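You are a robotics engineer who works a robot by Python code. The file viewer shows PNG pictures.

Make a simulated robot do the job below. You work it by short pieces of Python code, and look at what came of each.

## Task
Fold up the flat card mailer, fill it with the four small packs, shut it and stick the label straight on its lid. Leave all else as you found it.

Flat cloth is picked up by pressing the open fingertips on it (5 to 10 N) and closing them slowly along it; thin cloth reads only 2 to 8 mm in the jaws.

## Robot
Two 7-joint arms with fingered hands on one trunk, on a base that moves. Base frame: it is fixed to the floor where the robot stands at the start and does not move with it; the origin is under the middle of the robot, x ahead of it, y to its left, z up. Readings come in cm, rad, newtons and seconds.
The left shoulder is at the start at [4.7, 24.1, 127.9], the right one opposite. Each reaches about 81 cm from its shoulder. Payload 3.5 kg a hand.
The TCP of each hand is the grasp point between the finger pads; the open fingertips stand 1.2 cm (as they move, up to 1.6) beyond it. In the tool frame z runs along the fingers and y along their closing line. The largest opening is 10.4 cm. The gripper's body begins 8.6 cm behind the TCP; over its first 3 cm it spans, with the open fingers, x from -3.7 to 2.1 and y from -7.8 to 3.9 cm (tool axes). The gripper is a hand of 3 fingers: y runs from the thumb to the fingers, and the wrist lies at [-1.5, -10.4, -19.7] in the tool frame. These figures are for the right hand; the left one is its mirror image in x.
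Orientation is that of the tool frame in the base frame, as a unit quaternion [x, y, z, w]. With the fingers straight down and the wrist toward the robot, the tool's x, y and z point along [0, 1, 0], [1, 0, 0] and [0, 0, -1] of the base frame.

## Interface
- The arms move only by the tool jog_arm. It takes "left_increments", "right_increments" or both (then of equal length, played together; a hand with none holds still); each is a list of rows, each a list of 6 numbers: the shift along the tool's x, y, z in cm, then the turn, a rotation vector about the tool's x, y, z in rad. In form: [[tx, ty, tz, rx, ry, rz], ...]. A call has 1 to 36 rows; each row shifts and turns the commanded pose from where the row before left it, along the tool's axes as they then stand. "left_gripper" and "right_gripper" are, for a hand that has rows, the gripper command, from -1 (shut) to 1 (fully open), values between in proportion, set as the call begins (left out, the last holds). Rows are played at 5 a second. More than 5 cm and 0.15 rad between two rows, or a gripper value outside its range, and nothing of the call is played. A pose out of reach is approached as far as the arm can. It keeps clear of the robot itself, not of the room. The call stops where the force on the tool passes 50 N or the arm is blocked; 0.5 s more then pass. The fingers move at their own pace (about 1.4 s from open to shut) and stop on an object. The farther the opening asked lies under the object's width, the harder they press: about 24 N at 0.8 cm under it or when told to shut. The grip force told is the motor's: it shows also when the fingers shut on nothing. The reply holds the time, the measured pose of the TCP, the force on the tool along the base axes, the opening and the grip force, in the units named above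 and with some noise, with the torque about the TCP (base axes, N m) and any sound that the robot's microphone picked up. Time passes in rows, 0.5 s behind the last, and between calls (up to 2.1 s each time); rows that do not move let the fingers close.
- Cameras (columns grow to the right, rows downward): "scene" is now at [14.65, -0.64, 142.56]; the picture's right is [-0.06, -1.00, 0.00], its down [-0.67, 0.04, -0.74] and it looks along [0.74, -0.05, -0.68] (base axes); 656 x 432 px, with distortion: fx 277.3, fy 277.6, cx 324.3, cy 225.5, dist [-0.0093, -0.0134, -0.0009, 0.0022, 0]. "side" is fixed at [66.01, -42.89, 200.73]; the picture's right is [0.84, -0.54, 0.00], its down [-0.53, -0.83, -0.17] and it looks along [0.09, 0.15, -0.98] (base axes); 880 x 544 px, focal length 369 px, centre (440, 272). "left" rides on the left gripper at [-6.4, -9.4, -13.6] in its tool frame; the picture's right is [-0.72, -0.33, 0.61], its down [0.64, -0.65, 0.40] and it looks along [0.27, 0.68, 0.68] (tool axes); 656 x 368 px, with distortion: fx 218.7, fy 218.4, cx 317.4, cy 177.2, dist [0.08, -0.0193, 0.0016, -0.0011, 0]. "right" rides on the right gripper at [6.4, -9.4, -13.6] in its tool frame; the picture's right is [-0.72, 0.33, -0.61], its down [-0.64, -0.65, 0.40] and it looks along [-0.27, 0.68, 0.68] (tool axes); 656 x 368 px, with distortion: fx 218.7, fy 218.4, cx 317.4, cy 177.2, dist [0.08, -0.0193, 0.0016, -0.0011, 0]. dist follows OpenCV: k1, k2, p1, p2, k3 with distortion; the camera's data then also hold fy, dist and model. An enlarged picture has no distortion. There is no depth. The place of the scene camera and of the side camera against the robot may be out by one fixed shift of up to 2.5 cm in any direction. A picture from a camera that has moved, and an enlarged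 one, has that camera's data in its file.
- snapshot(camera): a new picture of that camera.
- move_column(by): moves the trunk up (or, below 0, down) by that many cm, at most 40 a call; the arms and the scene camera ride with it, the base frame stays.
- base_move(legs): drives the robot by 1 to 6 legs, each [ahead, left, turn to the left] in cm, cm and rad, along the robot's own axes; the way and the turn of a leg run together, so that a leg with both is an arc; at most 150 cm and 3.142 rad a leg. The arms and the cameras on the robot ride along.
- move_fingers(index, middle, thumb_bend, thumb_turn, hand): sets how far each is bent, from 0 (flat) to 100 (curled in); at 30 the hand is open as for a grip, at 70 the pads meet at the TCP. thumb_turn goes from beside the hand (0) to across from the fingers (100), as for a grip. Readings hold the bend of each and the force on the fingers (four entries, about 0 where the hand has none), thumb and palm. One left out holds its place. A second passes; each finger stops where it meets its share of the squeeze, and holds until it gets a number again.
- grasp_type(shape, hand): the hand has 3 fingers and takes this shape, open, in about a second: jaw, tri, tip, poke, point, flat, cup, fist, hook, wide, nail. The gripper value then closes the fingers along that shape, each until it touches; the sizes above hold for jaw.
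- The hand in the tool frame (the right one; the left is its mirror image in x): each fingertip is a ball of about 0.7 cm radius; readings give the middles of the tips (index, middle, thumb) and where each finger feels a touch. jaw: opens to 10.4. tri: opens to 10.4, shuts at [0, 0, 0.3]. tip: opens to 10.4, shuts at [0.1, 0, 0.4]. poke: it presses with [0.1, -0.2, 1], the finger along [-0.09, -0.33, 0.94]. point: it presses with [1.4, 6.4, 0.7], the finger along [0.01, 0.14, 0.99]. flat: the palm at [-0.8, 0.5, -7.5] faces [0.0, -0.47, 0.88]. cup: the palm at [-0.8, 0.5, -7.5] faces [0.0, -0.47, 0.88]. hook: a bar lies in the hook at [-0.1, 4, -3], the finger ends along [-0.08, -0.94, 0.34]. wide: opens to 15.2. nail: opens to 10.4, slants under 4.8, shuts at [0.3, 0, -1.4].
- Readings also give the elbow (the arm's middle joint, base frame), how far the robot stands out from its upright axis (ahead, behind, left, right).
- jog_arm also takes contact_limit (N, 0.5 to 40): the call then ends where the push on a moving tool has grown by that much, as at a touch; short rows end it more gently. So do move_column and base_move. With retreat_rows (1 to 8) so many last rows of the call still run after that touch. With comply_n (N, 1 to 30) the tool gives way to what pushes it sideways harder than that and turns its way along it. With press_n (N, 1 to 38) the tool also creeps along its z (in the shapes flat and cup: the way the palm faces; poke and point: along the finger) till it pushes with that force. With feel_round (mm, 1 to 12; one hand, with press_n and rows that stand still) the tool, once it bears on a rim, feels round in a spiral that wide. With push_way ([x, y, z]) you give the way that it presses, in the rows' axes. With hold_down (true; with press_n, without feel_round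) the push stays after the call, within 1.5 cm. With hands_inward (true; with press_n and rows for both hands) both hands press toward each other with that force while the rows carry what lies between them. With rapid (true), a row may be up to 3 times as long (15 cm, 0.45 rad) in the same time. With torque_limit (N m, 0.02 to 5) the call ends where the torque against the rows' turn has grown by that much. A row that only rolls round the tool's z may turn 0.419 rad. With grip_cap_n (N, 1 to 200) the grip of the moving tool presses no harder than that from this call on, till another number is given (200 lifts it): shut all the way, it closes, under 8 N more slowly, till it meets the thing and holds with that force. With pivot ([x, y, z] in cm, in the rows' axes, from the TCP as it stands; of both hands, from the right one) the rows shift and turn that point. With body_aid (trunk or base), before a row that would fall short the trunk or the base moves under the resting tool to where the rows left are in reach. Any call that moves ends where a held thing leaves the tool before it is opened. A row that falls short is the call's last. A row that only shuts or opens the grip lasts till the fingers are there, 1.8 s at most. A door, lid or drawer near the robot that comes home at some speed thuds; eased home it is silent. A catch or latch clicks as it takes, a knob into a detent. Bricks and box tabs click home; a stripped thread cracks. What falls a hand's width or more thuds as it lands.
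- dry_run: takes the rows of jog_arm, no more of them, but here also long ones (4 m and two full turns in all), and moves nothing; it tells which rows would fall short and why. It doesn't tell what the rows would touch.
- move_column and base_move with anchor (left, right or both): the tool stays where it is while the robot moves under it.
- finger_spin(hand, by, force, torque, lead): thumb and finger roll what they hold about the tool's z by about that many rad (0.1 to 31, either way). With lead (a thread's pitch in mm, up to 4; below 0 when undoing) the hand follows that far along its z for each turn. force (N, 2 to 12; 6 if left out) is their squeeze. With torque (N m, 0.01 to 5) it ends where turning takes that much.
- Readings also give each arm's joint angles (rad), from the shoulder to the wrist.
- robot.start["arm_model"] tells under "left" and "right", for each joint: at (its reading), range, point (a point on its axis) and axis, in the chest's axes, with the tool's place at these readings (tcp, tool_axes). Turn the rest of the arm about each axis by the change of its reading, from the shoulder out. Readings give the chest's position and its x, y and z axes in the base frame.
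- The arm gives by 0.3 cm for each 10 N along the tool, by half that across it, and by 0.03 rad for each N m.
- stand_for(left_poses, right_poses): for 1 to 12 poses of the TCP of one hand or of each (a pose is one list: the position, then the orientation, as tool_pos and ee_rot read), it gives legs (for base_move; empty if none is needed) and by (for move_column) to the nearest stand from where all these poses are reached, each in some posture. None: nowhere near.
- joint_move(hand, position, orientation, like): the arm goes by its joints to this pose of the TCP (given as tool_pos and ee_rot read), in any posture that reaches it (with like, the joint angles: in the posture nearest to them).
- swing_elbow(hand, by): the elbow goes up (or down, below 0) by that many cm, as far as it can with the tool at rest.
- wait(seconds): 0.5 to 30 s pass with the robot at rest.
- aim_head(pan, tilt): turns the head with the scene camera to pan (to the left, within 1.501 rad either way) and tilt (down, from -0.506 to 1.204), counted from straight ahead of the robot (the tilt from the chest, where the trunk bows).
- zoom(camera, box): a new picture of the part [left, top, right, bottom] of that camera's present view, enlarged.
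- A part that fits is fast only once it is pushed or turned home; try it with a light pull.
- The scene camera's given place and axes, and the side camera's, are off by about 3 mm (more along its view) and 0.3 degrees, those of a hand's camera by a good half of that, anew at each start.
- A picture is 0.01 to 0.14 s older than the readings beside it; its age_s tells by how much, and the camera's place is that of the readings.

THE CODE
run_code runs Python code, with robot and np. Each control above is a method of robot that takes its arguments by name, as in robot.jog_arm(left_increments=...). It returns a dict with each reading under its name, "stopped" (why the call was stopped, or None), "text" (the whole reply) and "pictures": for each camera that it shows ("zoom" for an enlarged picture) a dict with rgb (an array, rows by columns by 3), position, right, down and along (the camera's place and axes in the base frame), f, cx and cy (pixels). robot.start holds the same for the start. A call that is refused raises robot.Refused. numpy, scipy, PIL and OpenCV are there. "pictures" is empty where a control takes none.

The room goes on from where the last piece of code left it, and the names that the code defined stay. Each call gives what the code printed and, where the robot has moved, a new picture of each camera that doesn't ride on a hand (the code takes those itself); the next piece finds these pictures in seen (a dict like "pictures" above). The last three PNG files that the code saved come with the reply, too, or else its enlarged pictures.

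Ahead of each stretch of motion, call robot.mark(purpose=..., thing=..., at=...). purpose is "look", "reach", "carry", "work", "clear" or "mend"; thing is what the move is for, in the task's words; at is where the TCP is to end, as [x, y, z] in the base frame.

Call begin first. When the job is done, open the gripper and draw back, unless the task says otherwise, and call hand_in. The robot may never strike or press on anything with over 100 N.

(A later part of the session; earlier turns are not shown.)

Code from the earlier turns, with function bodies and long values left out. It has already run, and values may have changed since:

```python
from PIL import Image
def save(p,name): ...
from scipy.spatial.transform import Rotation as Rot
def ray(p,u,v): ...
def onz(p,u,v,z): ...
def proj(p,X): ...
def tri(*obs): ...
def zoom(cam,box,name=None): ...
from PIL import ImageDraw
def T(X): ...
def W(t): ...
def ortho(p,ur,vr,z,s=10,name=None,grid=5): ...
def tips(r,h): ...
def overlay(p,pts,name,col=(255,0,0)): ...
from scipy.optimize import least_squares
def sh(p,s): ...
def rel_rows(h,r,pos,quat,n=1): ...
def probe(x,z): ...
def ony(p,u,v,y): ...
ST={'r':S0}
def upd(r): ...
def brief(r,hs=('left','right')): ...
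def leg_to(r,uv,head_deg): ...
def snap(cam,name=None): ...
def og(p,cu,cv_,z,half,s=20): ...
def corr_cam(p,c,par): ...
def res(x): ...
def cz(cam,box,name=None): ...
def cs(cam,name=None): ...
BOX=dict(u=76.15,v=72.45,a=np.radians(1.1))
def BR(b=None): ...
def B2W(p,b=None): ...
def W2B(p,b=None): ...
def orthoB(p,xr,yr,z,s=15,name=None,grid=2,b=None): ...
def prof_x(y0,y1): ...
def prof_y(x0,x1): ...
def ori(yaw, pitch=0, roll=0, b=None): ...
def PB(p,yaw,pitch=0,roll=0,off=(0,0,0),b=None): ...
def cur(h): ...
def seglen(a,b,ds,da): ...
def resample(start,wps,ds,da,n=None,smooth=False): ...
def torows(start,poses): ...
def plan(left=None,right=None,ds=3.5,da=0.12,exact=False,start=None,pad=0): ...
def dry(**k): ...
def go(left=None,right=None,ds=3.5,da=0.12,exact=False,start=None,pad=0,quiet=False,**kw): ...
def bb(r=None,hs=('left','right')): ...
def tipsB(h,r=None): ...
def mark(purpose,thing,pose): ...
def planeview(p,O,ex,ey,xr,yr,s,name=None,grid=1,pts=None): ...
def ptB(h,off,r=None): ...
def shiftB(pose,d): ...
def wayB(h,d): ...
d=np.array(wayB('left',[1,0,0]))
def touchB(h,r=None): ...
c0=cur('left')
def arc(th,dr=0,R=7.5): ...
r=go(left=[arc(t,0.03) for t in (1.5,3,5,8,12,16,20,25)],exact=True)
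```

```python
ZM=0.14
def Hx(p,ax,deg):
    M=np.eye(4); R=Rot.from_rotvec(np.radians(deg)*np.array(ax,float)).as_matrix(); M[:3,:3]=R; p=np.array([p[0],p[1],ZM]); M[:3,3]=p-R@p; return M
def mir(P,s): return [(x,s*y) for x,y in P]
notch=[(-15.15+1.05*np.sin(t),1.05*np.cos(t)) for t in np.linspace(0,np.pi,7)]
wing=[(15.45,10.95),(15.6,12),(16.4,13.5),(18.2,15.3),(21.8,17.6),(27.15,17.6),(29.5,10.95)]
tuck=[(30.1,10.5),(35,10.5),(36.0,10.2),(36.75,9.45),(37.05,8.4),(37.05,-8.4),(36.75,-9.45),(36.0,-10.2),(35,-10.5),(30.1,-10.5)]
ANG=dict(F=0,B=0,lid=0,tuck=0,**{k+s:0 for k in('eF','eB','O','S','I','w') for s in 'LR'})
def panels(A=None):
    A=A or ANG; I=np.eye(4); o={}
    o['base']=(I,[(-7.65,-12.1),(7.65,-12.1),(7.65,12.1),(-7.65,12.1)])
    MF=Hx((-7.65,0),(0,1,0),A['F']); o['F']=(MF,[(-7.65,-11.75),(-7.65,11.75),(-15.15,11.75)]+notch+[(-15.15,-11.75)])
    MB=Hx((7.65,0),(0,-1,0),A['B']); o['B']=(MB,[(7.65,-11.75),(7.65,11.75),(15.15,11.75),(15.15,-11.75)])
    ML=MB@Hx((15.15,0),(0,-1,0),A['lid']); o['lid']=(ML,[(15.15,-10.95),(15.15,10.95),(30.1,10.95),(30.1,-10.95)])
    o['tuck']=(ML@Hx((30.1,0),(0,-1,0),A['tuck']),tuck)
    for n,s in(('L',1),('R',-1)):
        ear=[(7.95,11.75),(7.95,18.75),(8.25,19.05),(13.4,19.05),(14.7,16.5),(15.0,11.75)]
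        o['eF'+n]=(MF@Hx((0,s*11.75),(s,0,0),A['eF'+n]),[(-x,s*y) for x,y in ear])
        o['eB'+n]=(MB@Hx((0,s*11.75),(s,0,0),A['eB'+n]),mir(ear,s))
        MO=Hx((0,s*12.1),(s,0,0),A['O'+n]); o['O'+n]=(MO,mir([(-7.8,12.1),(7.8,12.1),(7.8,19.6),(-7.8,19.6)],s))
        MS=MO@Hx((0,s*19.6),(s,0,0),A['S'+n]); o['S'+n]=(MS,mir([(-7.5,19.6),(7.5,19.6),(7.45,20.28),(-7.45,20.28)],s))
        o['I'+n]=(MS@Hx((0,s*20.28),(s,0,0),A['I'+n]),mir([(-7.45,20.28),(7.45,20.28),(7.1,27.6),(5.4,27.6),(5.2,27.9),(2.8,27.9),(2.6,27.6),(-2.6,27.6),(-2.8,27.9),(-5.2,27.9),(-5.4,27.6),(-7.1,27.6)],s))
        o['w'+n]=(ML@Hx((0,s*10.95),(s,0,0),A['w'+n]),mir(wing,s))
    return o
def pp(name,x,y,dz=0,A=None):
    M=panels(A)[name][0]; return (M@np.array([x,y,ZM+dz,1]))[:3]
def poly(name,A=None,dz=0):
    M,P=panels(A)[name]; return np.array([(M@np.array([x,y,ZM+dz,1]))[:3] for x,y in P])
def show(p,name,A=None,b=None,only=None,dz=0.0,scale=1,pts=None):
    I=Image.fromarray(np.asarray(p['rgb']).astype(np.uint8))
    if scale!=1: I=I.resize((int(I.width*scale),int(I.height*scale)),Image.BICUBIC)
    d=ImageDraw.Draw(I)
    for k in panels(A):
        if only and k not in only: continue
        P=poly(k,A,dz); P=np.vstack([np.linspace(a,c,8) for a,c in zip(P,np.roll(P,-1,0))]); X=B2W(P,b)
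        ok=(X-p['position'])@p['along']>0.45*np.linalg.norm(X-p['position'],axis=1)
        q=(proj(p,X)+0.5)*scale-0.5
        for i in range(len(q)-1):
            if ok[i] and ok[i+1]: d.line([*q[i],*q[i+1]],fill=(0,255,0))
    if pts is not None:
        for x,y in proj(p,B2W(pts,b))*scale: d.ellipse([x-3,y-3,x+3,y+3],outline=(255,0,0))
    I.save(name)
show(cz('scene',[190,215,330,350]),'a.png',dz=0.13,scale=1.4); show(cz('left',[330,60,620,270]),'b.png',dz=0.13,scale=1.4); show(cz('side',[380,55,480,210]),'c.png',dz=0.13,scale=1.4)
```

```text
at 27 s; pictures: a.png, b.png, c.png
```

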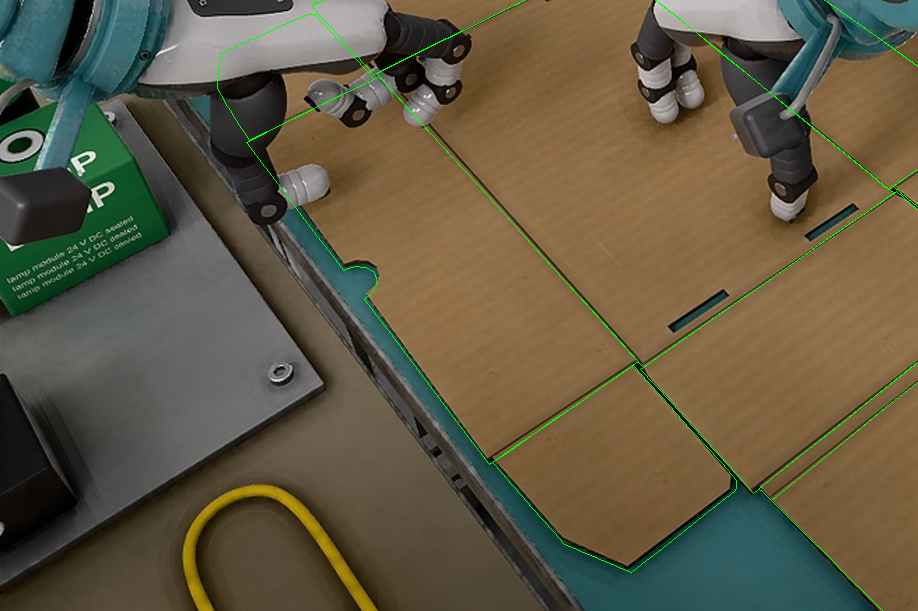

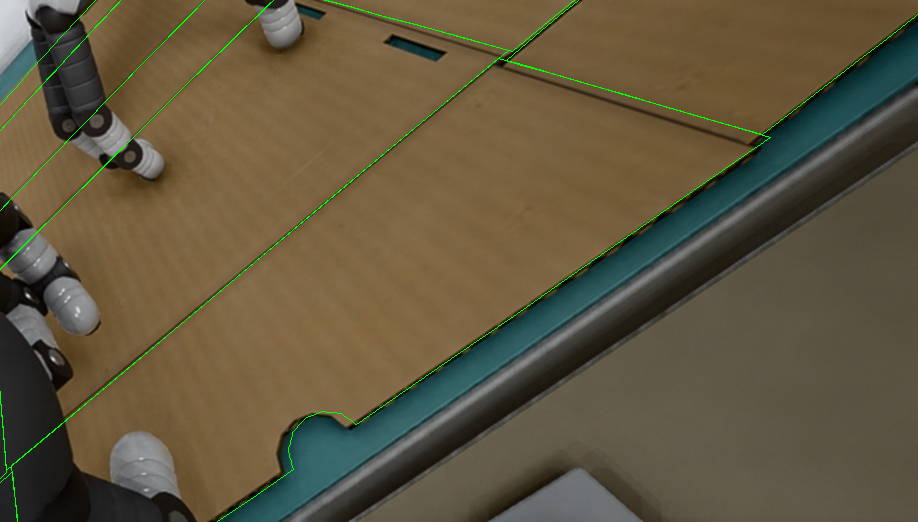

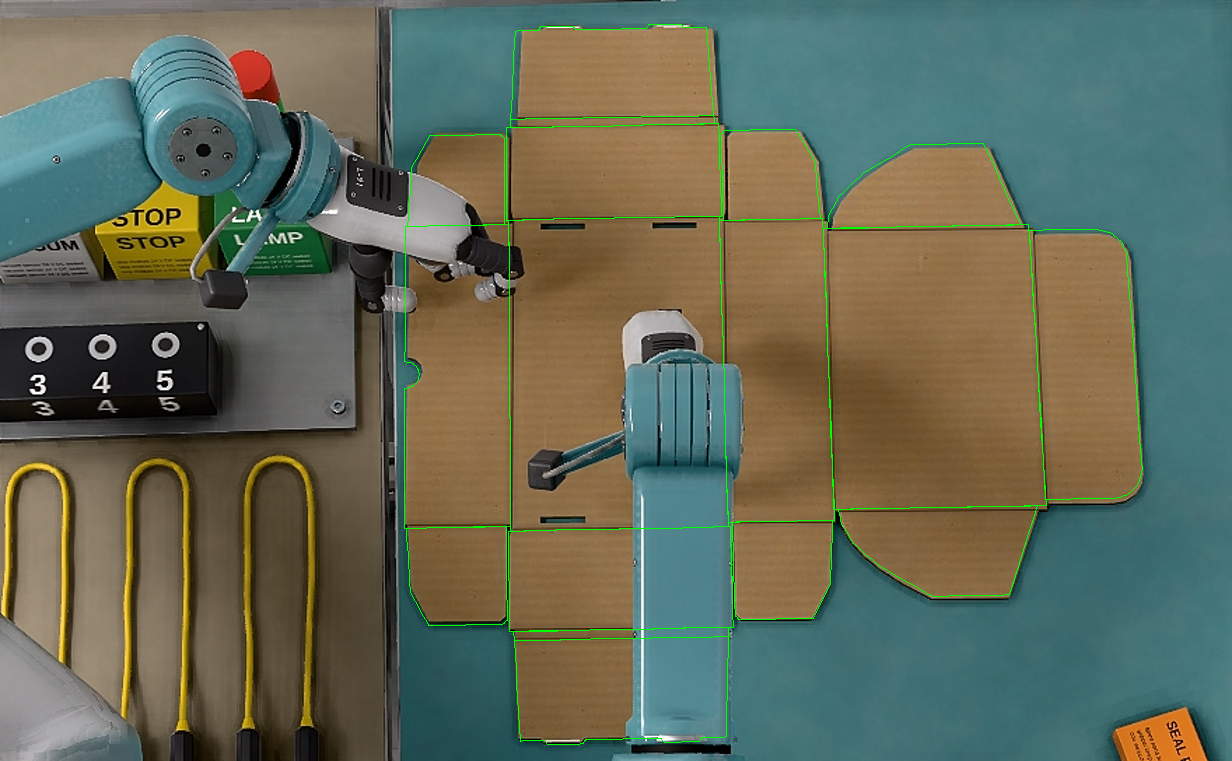

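```python
pL,RL=cur('left'); r=ST['r']; print(r['left_fingertips'],r['right_fingertips'],r.get('right_touch'))
def big(p,name,pts=None,k=1.5):
    I=Image.fromarray(np.asarray(p['rgb']).astype(np.uint8)); I=I.resize((int(I.width*k),int(I.height*k)),Image.BICUBIC)
    a=np.asarray(I).astype(float)/255; I=Image.fromarray((255*a**0.65).astype(np.uint8)); d=ImageDraw.Draw(I)
    if pts is not None:
        for X in pts:
            x,y=(proj(p,X)[0]+0.5)*k; rr=0.7*p['f']/np.dot(X-p['position'],p['along'])*k; d.ellipse([x-rr,y-rr,x+rr,y+rr],outline=(255,0,0)); d.point([x,y],fill=(255,0,0))
    I.save(name)
big(cz('scene',[210,228,262,262]),'a.png',tips(r,'left'))
big(cz('right',[235,0,310,55]),'b.png',tips(r,'left'))
big(cz('left',[300,50,420,140]),'c.png',tips(r,'right'))
```

```text
[[-0.13, 2.83, -1.36], [0.96, -0.29, -4.67], [0.0, -2.97, -1.47]] [[0.58, 4.26, 0.31], [-1.07, 4.42, 0.39], [0.03, -4.41, 0.36]] [None, [-0.81, 4.37, 1.19], [0.36, -5.02, 1.09]]
at 27 s; pictures: a.png, b.png, c.png
```

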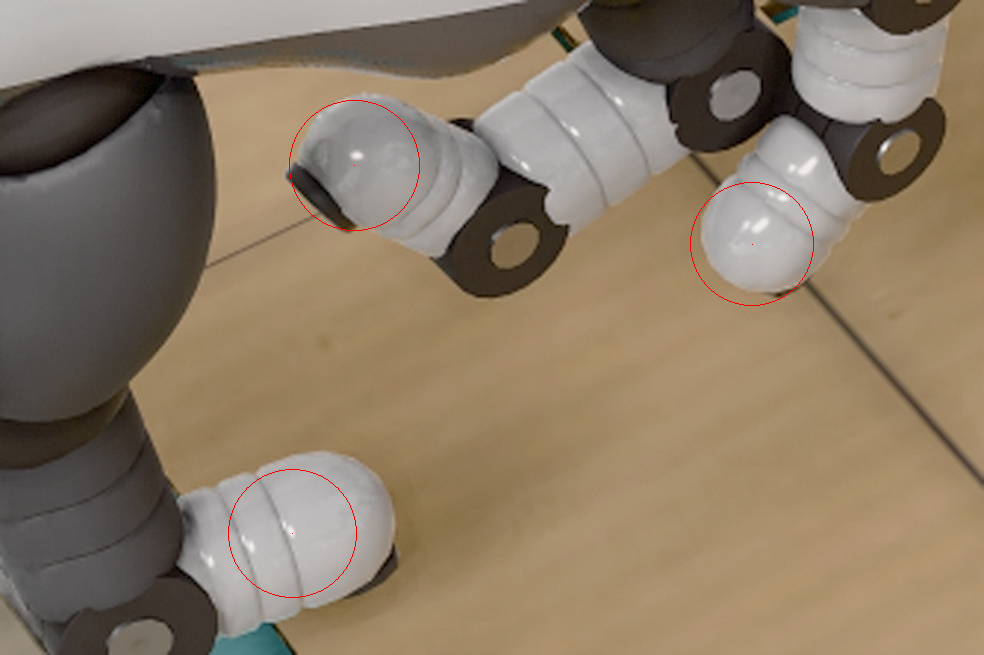

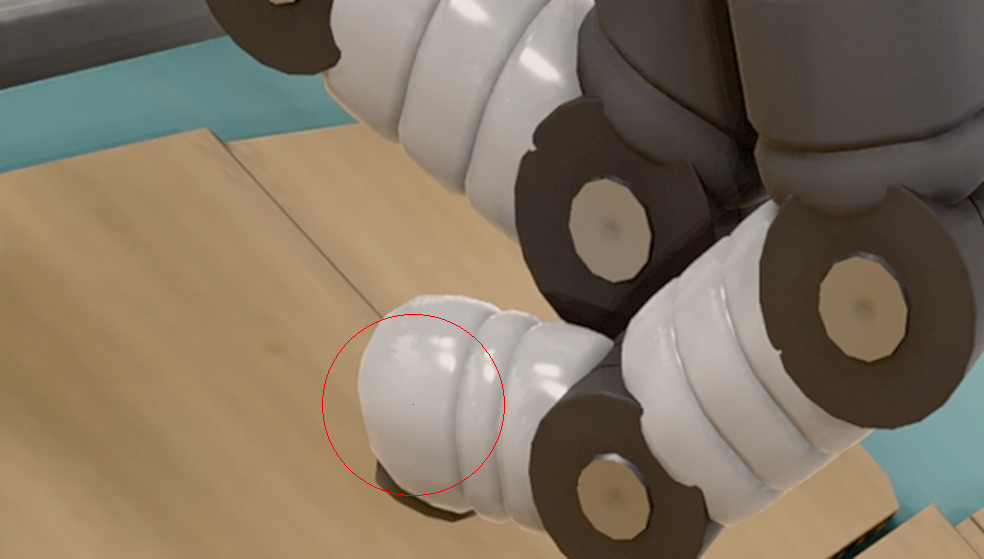

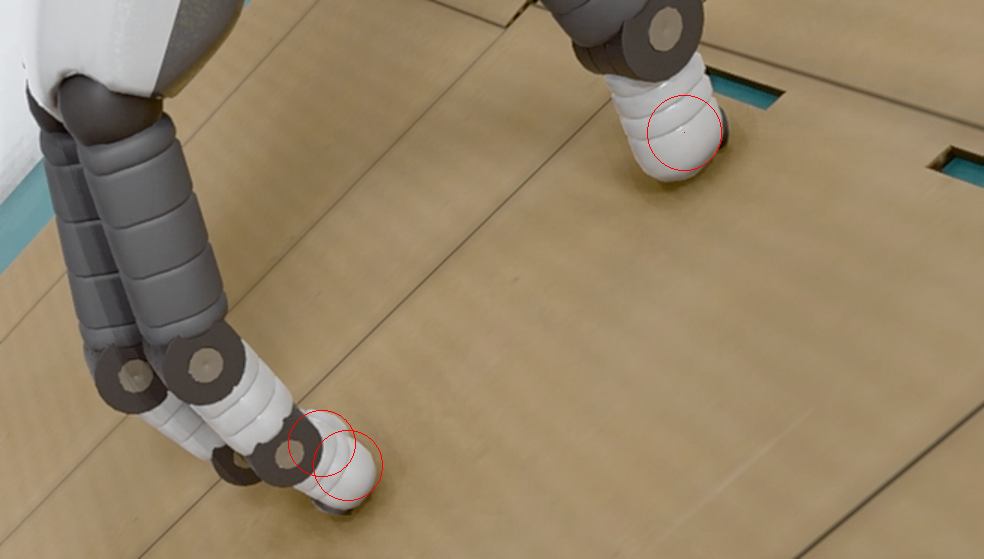

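```python
pa=cz('left',[330,120,560,330]); pb=cz('scene',[200,240,290,340]); pc=cz('side',[370,95,430,175]); pd=cz('right',[0,0,260,100])
ims=[Image.fromarray(orthoB(p,(-20,-13),(-12,8),0.0,s=45,grid=0)[0]) for p in (pa,pb,pc,pd)]
I=Image.new('RGB',(900,315*4))
for i,m in enumerate(ims):
    m=Image.fromarray((255*(np.asarray(m)/255)**0.7).astype(np.uint8)); d=ImageDraw.Draw(m)
    for x in np.arange(-20,-13,0.5):
        for y in range(-12,8,2): X,Y=(8-y)*45,(-13-x)*45; d.line([X-4,Y,X+4,Y],fill=(255,255,0))
        d.text((2,(-13-x)*45-5),'%g'%x,fill=(255,255,0))
    for y in range(-12,8,2): d.text(((8-y)*45,2),'%g'%y,fill=(255,255,0))
    I.paste(m,(0,315*i))
I.save('a.png')
```

```text
at 27 s; pictures: a.png
```

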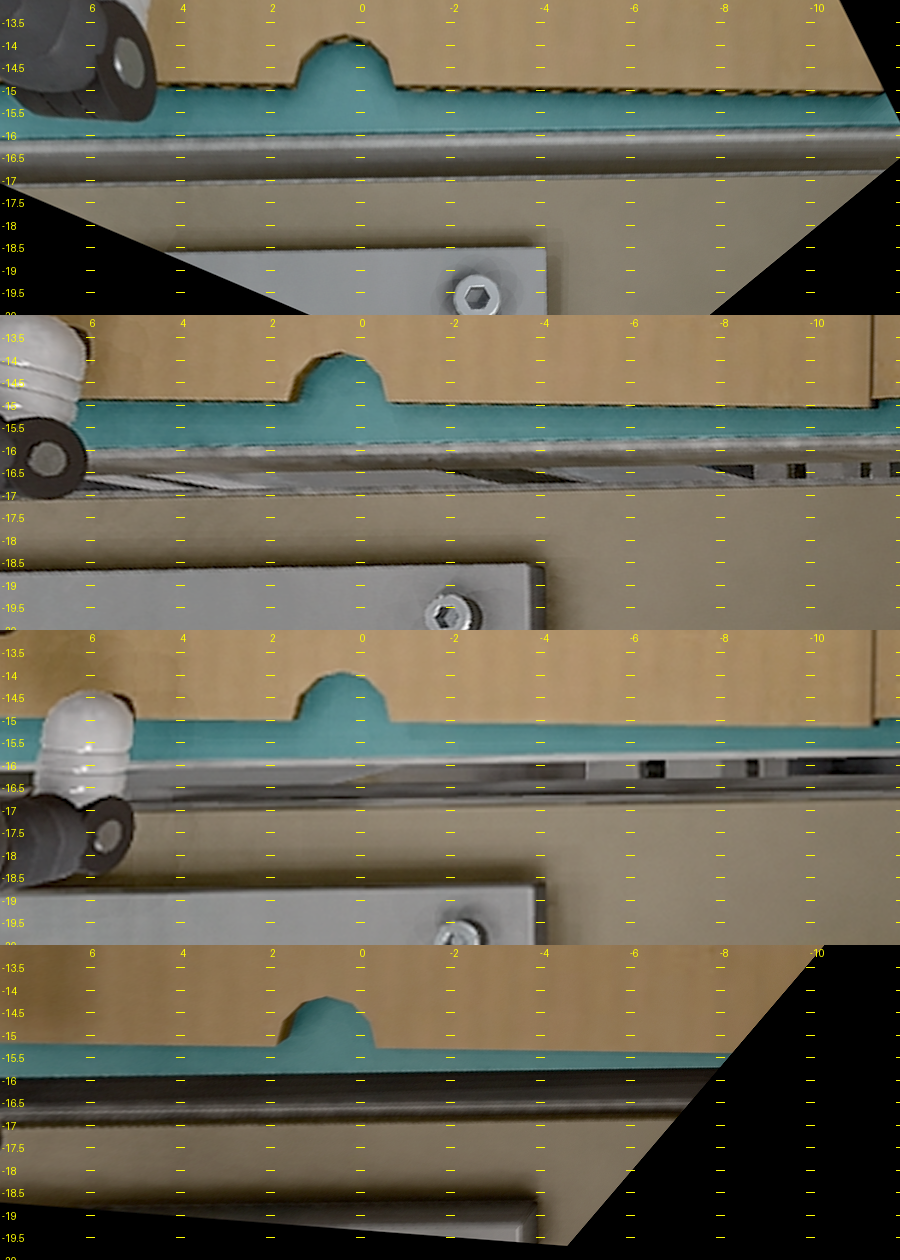

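```python
CT=np.array([-0.1,-2.42,-0.70])   # low front edge of the thumb tip in the nail shape (left hand)
mark('mend','card mailer front wall',PB([-15.4,-5.8,0],0,15,off=CT))
r=upd(robot.jog_arm(right_increments=[[0]*6]*4,press_n=25,hold_down=True)); bb(hs=['right']); print(tipsB('right'),touchB('right'))
go(left=[PB([-15.3,-4,2.6],0,14,off=CT),PB([-15.5,-5.8,1.4],0,15,off=CT),PB([-15.5,-5.8,0.35],0,15,off=CT)],ds=2,quiet=True); print(ptB('left',CT),tipsB('left'))
r=upd(robot.jog_arm(left_increments=[[0]*6]*5,press_n=2.5,push_way=wayB('left',[0,0,-1]))); bb(); print(ptB('left',CT),tipsB('left'),touchB('left'),r['left_fingertips'],r.get('left_touch'))
p1=cz('scene',[210,265,290,325],'a.png')
```

```text
t 27.9 stopped: None
  >> right joints allow a turn about the tool's z of: [1.571, -0.873]
  R B [ 2.62 -5.18  1.37] F [ 1.94 -0.09 25.1 ] w 7.37 g 0.1 ff [0.0, 9.9, 0.0, 0.1, 15.0, 0.1] elbT [78.59 29.81 94.7 ]
[[ 2.04 -0.91  1.09]
 [ 3.75 -0.82  1.06]
 [ 2.72 -9.84  1.04]] [None, array([ 3.46, -0.92,  0.18]), array([  2.32, -10.28,   0.2 ])]
[-15.46  -5.81   0.49] [[-10.56  -5.81   2.48]
 [-14.43  -4.74   4.88]
 [-16.19  -5.71   1.09]]
t 31.5 stopped: None
  >> left joints allow a turn about the tool's z of: [2.967, -2.269]
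  L B [-12.96  -5.61   0.15] F [ 0.4  -0.46  3.4 ] w 4.22 g 0.0 ff [0.0, 0.0, 0.0, 0.1, 2.4, 0.0] elbT [20.4  63.3  96.43]
  R B [ 2.63 -5.25  1.49] F [ 1.79 -2.89 25.3 ] w 7.11 g 0.0 ff [0.0, 10.0, 0.0, 0.0, 14.7, 0.0] elbT [78.49 29.54 94.46]
[-15.48  -5.72   0.2 ] [[-10.58  -5.74   2.2 ]
 [-14.45  -4.66   4.59]
 [-16.21  -5.62   0.8 ]] [None, None, array([-18.33,  -5.49,   0.13])] [[-0.13, 2.83, -1.36], [0.96, -0.29, -4.67], [0.0, -2.97, -1.47]] [None, None, [0.14, -5.19, -1.37]]
at 31 s; pictures: scene, side, a.png
```

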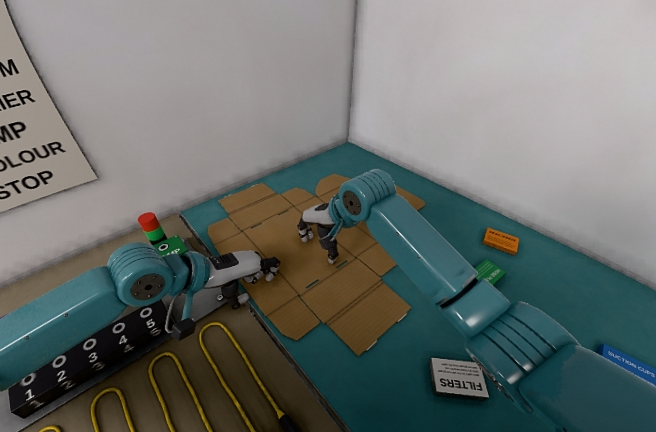

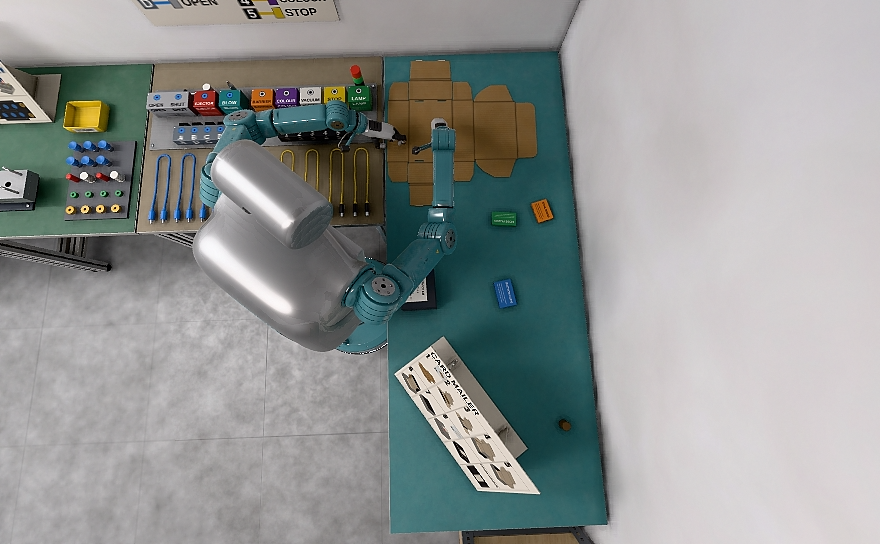

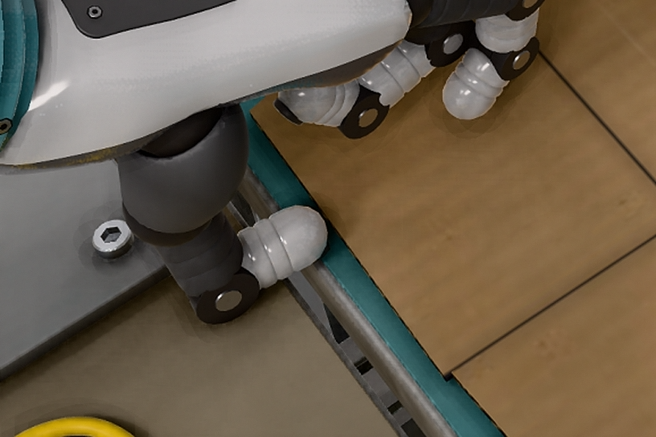

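```python
mark('work','card mailer front wall',shiftB(cur('left'),[1.3,0,3]))
d=np.array(wayB('left',[1,0,0]))
r=upd(robot.jog_arm(left_increments=[list(d*0.12)+[0.0,0,0]]*0+[list(d*0.125)+[0.0087,0,0]]*6,pivot=[-0.1,-2.5,-0.7],press_n=2.0,push_way=wayB('left',[0,0,-1]))); bb(); print(tipsB('left'),touchB('left'),r['left_fingertips'],r.get('left_touch'))
```

```text
t 33.2 stopped: None
  >> left joints allow a turn about the tool's z of: [2.793, -2.269]
  L B [-12.5   -5.55  -0.07] F [-8.08 -0.06  3.8 ] w 4.26 g 0.1 ff [0.0, 0.1, 0.1, 0.0, 11.7, 0.1] elbT [21.91 63.6  96.75]
  R B [ 2.63 -5.26  1.53] F [ 2.04 -3.68 25.6 ] w 7.25 g 0.1 ff [0.1, 11.6, 0.0, 0.1, 13.7, 0.0] elbT [78.94 29.11 94.58]
[[-10.    -5.66   1.83]
 [-13.74  -4.61   4.45]
 [-15.73  -5.8    0.69]] [None, None, array([-15.27,  -5.37,   0.03])] [[-0.13, 2.83, -1.36], [0.96, -0.29, -4.67], [-0.22, -3.01, -1.4]] [None, None, [0.21, -2.69, -0.65]]
at 33 s; pictures: scene, side
```

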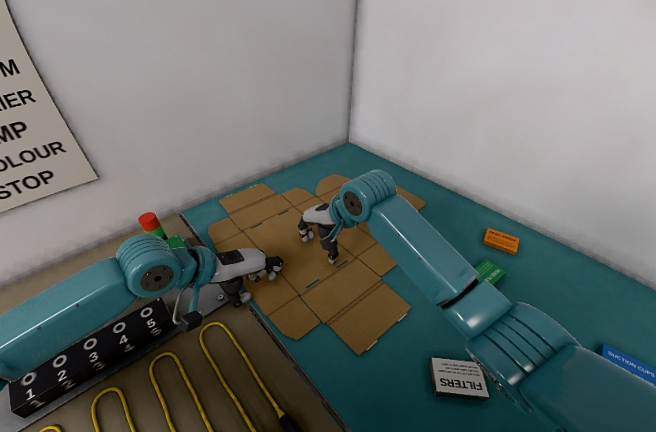

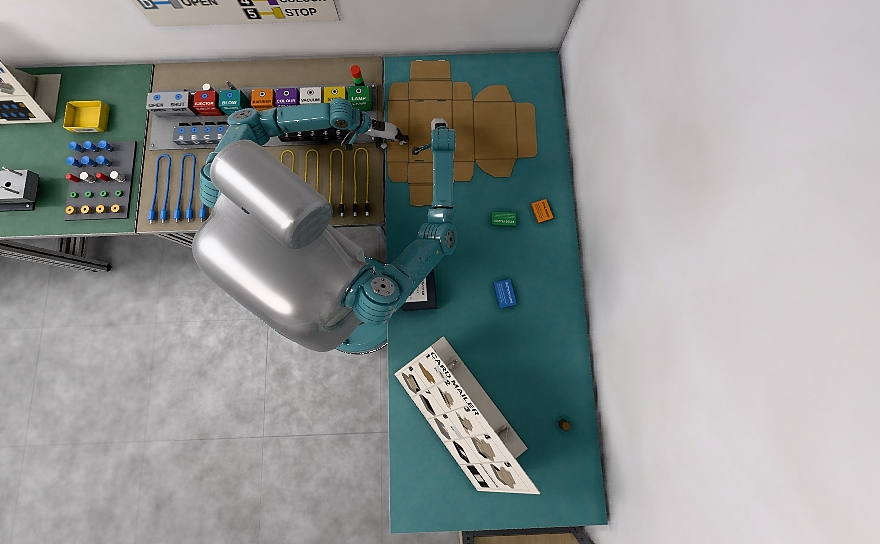

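```python
c0=cur('left')
r=go(left=[arc(t) for t in (1.5,3,5.5,8.5,12,16,20)],exact=True,press_n=8,push_way=wayB('left',[1,0,0])); print(tipsB('left'),touchB('left'),r['left_fingertips'],r.get('left_touch'))
p1=cz('scene',[190,215,330,350],'a.png'); p3=cs('right','c.png')
```

```text
t 35.1 stopped: None
  >> left joints allow a turn about the tool's z of: [2.793, -2.094]
  L B [-12.03  -5.72   2.4 ] F [ 0.24  0.38 -0.3 ] w 4.26 g 0.1 ff [0.0, 0.1, 0.0, 0.0, 0.0, 0.0] elbT [22.38 64.06 97.39]
  R B [ 2.67 -5.25  1.5 ] F [ 2.17 -2.18 24.5 ] w 7.19 g 0.1 ff [0.0, 9.0, 0.0, 0.0, 15.9, 0.1] elbT [78.96 29.58 94.63]
[[ -9.54  -5.82   4.32]
 [-13.3   -4.75   6.9 ]
 [-14.95  -5.85   3.43]] [] [[-0.13, 2.83, -1.36], [0.96, -0.29, -4.67], [-0.12, -2.64, -1.62]] None
at 35 s; pictures: scene, side, a.png, c.png
```

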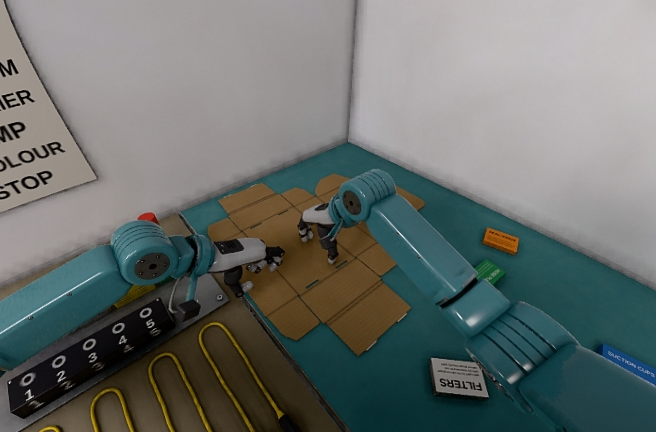

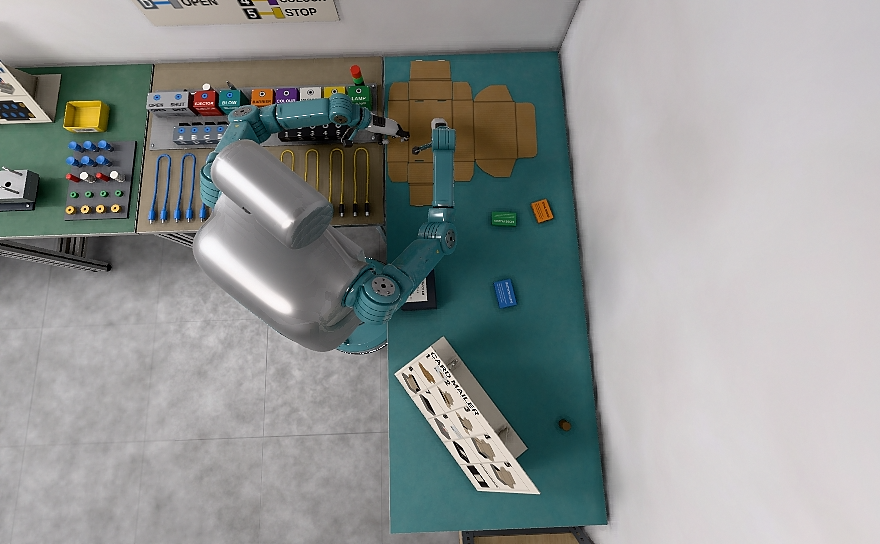

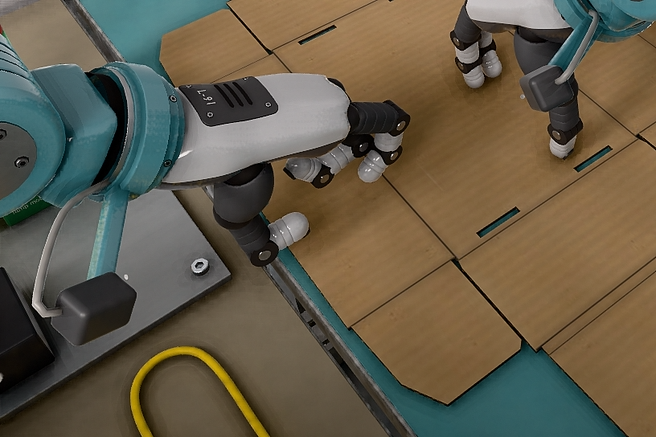

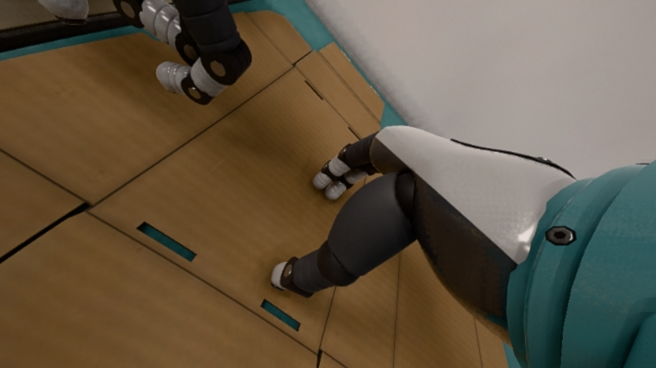

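```python
def fitbox(obs,free,A=None,b=None,verbose=True):
    # obs: (picture, panel, (x,y,dz), (u,v)); free: names among u,v,a and angles
    A=dict(A or ANG); b=dict(b or BOX)
    def setx(x):
        for k,v in zip(free,x):
            if k in('u','v'): b[k]=v
            elif k=='a': b[k]=np.radians(v)
            else: A[k]=v
    def res(x):
        setx(x); o=[]
        for p,n,xy,uv in obs:
            X=B2W(pp(n,*xy,A=A),b); a,d=ray(p,*uv); o+=list(np.cross(X-a,d))
        return np.array(o)
    x0=[np.degrees(b[k]) if k=='a' else b[k] if k in('u','v') else A[k] for k in free]
    f=least_squares(res,x0); setx(f.x)
    if verbose: print(dict(zip(free,np.round(f.x,2))),'res',np.linalg.norm(f.fun.reshape(-1,3),axis=1))
    return A,b
pr_=cz('right',[0,20,340,330]); show(pr_,'a.png',dz=0.13,scale=1.6)
ps_=cz('scene',[230,270,340,355]); show(ps_,'b.png',dz=0.13,scale=1.4)
pl_=cz('left',[330,100,600,270]); show(pl_,'c.png',dz=0.13,scale=1.4)
```

```text
at 35 s; pictures: a.png, b.png, c.png
```

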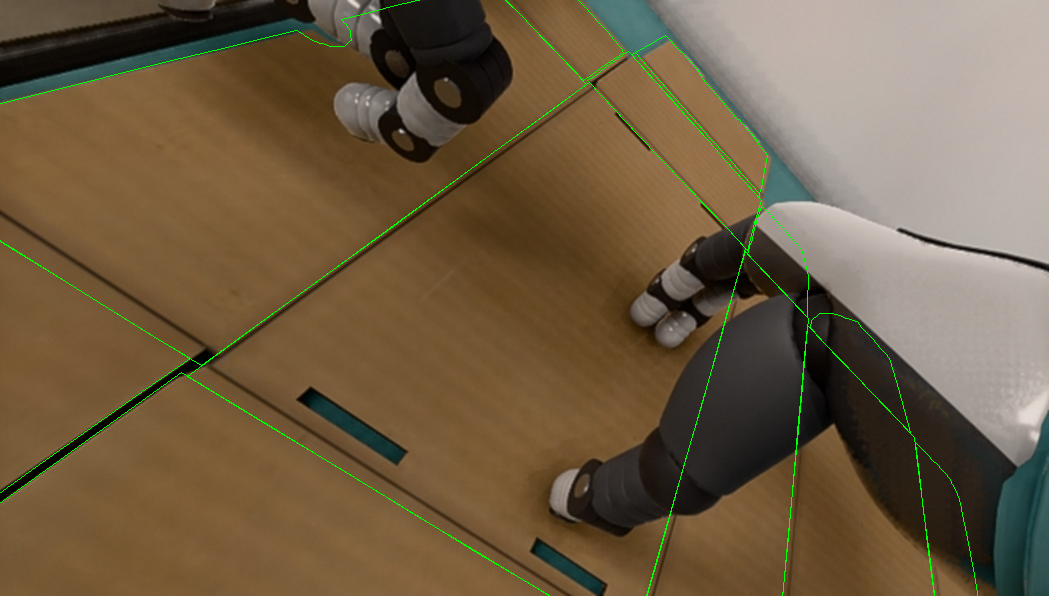

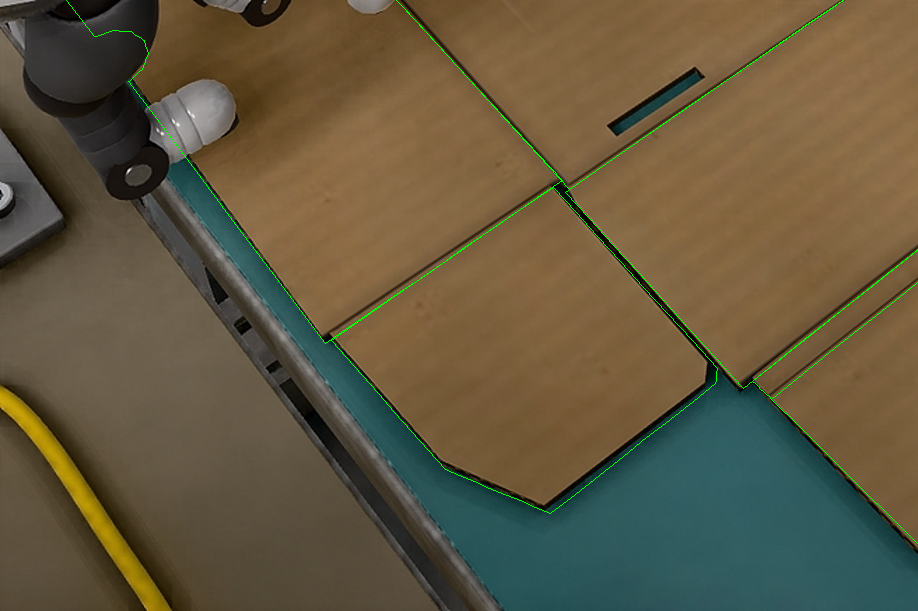

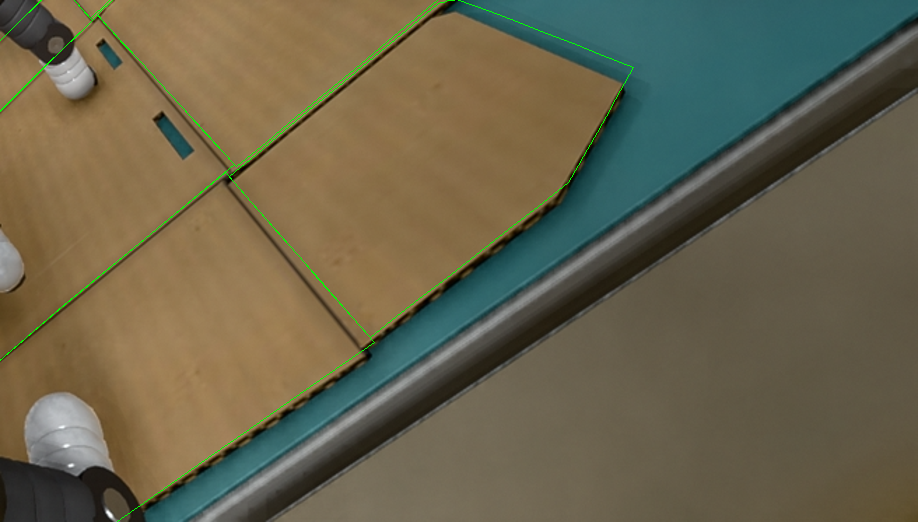

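```python
def k_(uv,k): return ((uv[0]+0.5)/k-0.5,(uv[1]+0.5)/k-0.5)
obs=[(ps_,'F',(-15.15,-11.75,0.13),k_((325,335),1.4)),(ps_,'base',(-7.65,-11.75,0.13),k_((556,183),1.4)),(ps_,'base',(-2.55,-11.63,0.13),k_((705,76),1.4)),(ps_,'base',(-5.55,-11.23,0.13),k_((607,126),1.4)),
(ps_,'eFR',(-13.4,-19.05,0.13),k_((545,505),1.4)),
(pl_,'F',(-15.15,-11.75,0.13),k_((364,351),1.4)),(pl_,'base',(-7.65,-11.75,0.13),k_((226,180),1.4)),(pl_,'base',(-2.55,-11.63,0.13),k_((163,112),1.4)),(pl_,'base',(-5.55,-11.23,0.13),k_((184,160),1.4)),(pl_,'eFR',(-13.4,-19.05,0.13),k_((624,84),1.4)),
(pr_,'base',(-7.65,-11.75,0.13),k_((209,348),1.6)),(pr_,'base',(-2.55,-11.63,0.13),k_((399,464),1.6)),(pr_,'base',(-5.55,-11.23,0.13),k_((310,387),1.6)),(pr_,'base',(-7.65,12.1,0.13),k_((594,82),1.6)),(pr_,'base',(2.55,-11.23,0.13),k_((539,538),1.6))]
A1,b1=fitbox(obs,['u','v','a','F'])
for i,j in[(0,5),(1,6),(2,7),(3,8),(4,9)]:
    X,e=tri((obs[i][0],*obs[i][3]),(obs[j][0],*obs[j][3])); print(obs[i][2],W2B(X),np.array(e))
big(cz('left',[400,170,470,215]),'a.png')
```

```text
{'u': np.float64(76.21), 'v': np.float64(72.67), 'a': np.float64(0.82), 'F': np.float64(-0.74)} res [0.12 0.22 0.21 0.12 0.07 0.03 0.24 0.17 0.18 0.08 0.28 0.27 0.16 0.14 0.22]
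(-15.15, -11.75, 0.13) [-15.03 -11.46   0.1 ] [0.03 0.03]
(-7.65, -11.75, 0.13) [ -7.77 -11.61   0.12] [0.01 0.01]
(-2.55, -11.63, 0.13) [ -2.33 -11.47   0.01] [0.04 0.04]
(-5.55, -11.23, 0.13) [ -5.55 -11.01   0.07] [0.01 0.01]
(-13.4, -19.05, 0.13) [-13.38 -18.75   0.09] [0.06 0.06]
at 35 s; pictures: a.png
```

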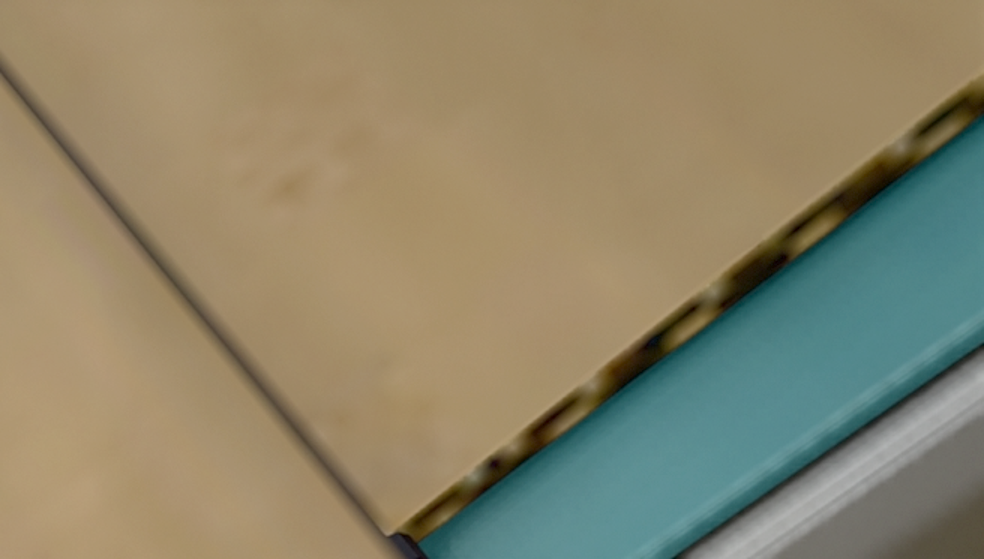

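```python
BOX.update(b1)
mark('mend','card mailer',shiftB(cur('right'),[-0.8,0,0]))
d=np.array(wayB('right',[-1,0,0]))
r=upd(robot.jog_arm(right_increments=[[0]*6]*2+[list(d*0.17)+[0,0,0]]*5+[[0]*6],press_n=14)); bb(); print(tipsB('right'))
pa=cz('left',[330,100,600,300]); pb=cz('scene',[220,270,310,350]); pc=cz('side',[370,115,430,190])
def strip(ps,xr,yr,z,s,name,st=0.5):
    hh=int(round((xr[1]-xr[0])*s)); I=Image.new('RGB',(int((yr[1]-yr[0])*s),hh*len(ps)))
    for i,p in enumerate(ps):
        m=Image.fromarray((255*(orthoB(p,xr,yr,z,s=s,grid=0)[0]/255)**0.7).astype(np.uint8)); d=ImageDraw.Draw(m)
        for x in np.arange(xr[0],xr[1],st):
            for y in range(int(yr[0]),int(yr[1]),2): X,Y=(yr[1]-y)*s,(xr[1]-x)*s; d.line([X-4,Y,X+4,Y],fill=(255,255,0))
            d.text((2,(xr[1]-x)*s-5),'%g'%x,fill=(255,255,0))
        for y in range(int(yr[0]),int(yr[1]),2): d.text(((yr[1]-y)*s,2),'%g'%y,fill=(255,255,0))
        I.paste(m,(0,hh*i))
    I.save(name)
strip([pa,pb,pc],(-19,-13),(-16,2),0.0,50,'a.png')
```

```text
t 37.2 stopped: None
  >> right joints allow a turn about the tool's z of: [1.571, -0.873]
  L B [-12.03  -5.96   2.38] F [-0.56  0.71 -0.1 ] w 4.28 g 0.2 ff [0.1, 0.0, 0.0, 0.1, 0.0, 0.1] elbT [22.38 64.06 97.39]
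  R B [ 1.98 -5.52  1.46] F [ 5.69  1.08 13.7 ] w 7.0 g 0.1 ff [0.1, 6.0, 0.0, 0.1, 7.0, 0.0] elbT [78.53 29.61 94.06]
[[ 1.37 -1.26  1.18]
 [ 3.1  -1.17  1.09]
 [ 2.1  -9.73  1.11]]
at 37 s; pictures: scene, side, a.png
```

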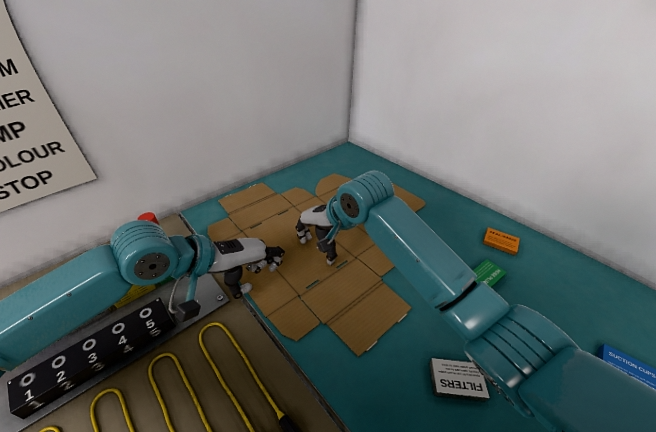

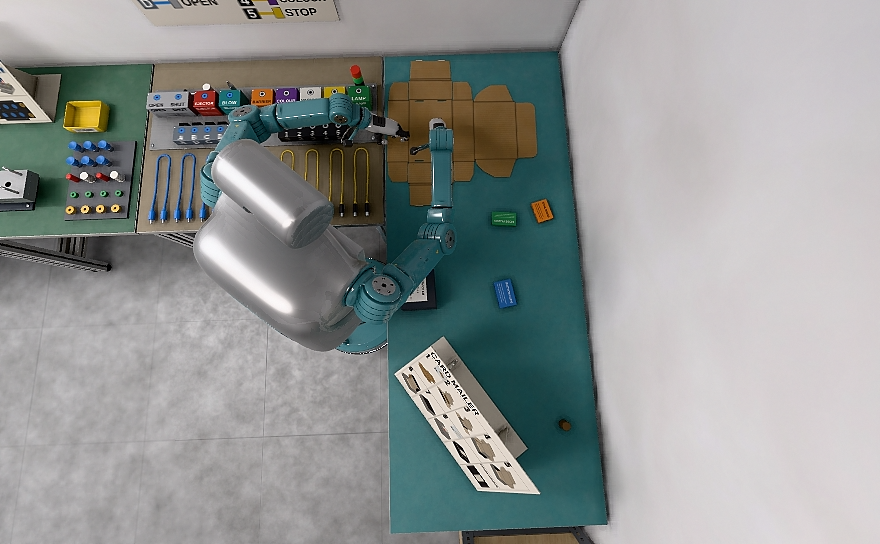

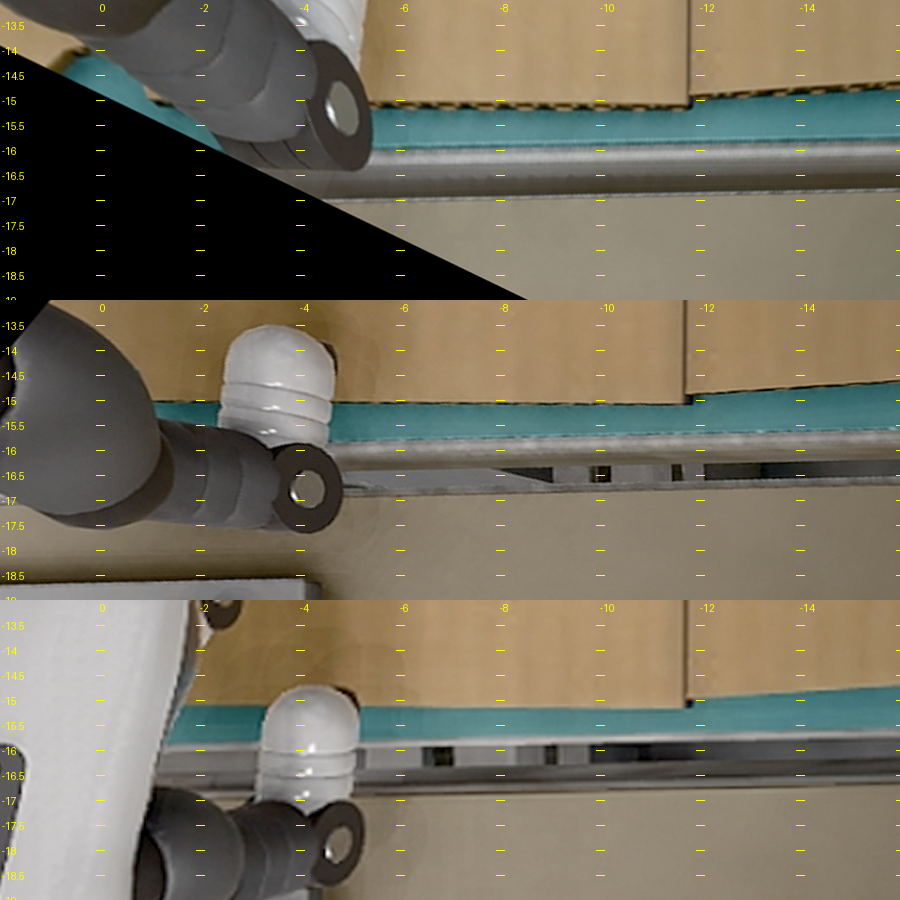

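```python
print(ST['r']['text'])
pr2=cz('right',[0,20,340,330]); show(pr2,'a.png',dz=0.13,scale=1.6)
big(cz('left',[300,30,460,160]),'b.png',tips(ST['r'],'right'))
big(cz('scene',[285,215,350,272]),'c.png',tips(ST['r'],'right'))
```

```text
time_s: 37.2
left_tool_pos: [90.07, 21.07, 82.38]
left_ee_rot: [0.867, 0.487, 0.049, 0.092]
left_wrist_force: [-0.1, 0.9, -0.1]
left_torque: [0.02, 0.03, 0.0]
left_gripper_width: 4.28
left_grasp_force: 0.2
left_shape: nail
left_bend: [63.0, 93.0, 42.0, 100.0]
left_finger forces: [0.1, 0.0, 0.0, 0.1, 0.0, 0.1]
left_fingertips: [[-0.13, 2.83, -1.36], [0.96, -0.29, -4.67], [-0.11, -2.95, -1.51]]
left_joint angles: [1.03, 0.716, -1.019, 1.798, 1.08, -0.841, -0.033]
left_elbow: [53.53, 41.7, 97.39]
right_tool_pos: [102.19, 14.02, 81.46]
right_ee_rot: [0.272, 0.962, 0.003, 0.007]
right_wrist_force: [5.4, -2.1, 13.7]
right_torque: [-0.08, -0.01, 0.08]
right_gripper_width: 7.0
right_grasp_force: 0.1
right_shape: jaw
right_bend: [42.0, 41.0, 44.0, 99.0]
right_finger forces: [0.1, 6.0, 0.0, 0.1, 7.0, 0.0]
right_fingertips: [[0.58, 4.26, 0.31], [-1.15, 4.33, 0.43], [-0.08, -4.22, 0.31]]
right_touch: [-, [-0.7, 4.49, 1.2], [0.27, -4.79, 1.1]]
right_joint angles: [1.038, 0.052, -0.658, 1.246, 0.534, -1.248, -0.014]
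right_elbow: [82.04, -17.69, 94.06]
right joints allow a turn about the tool's z of: [1.571, -0.873]
trunk travel left (down, up): [-22.5, 52.9]
robot x, y, heading: [42.78, -7.52, 0.373]
stands out: [70.3, 24.0, 49.5, 31.0]
chest position: [49.17, -5.02, 113.04]
chest axes: [[0.9136, 0.3569, -0.1949], [-0.3639, 0.9315, 0.0003], [0.1816, 0.0706, 0.9808]]
head pan, tilt: [-0.063, 0.742]
at 37 s; pictures: a.png, b.png, c.png
```

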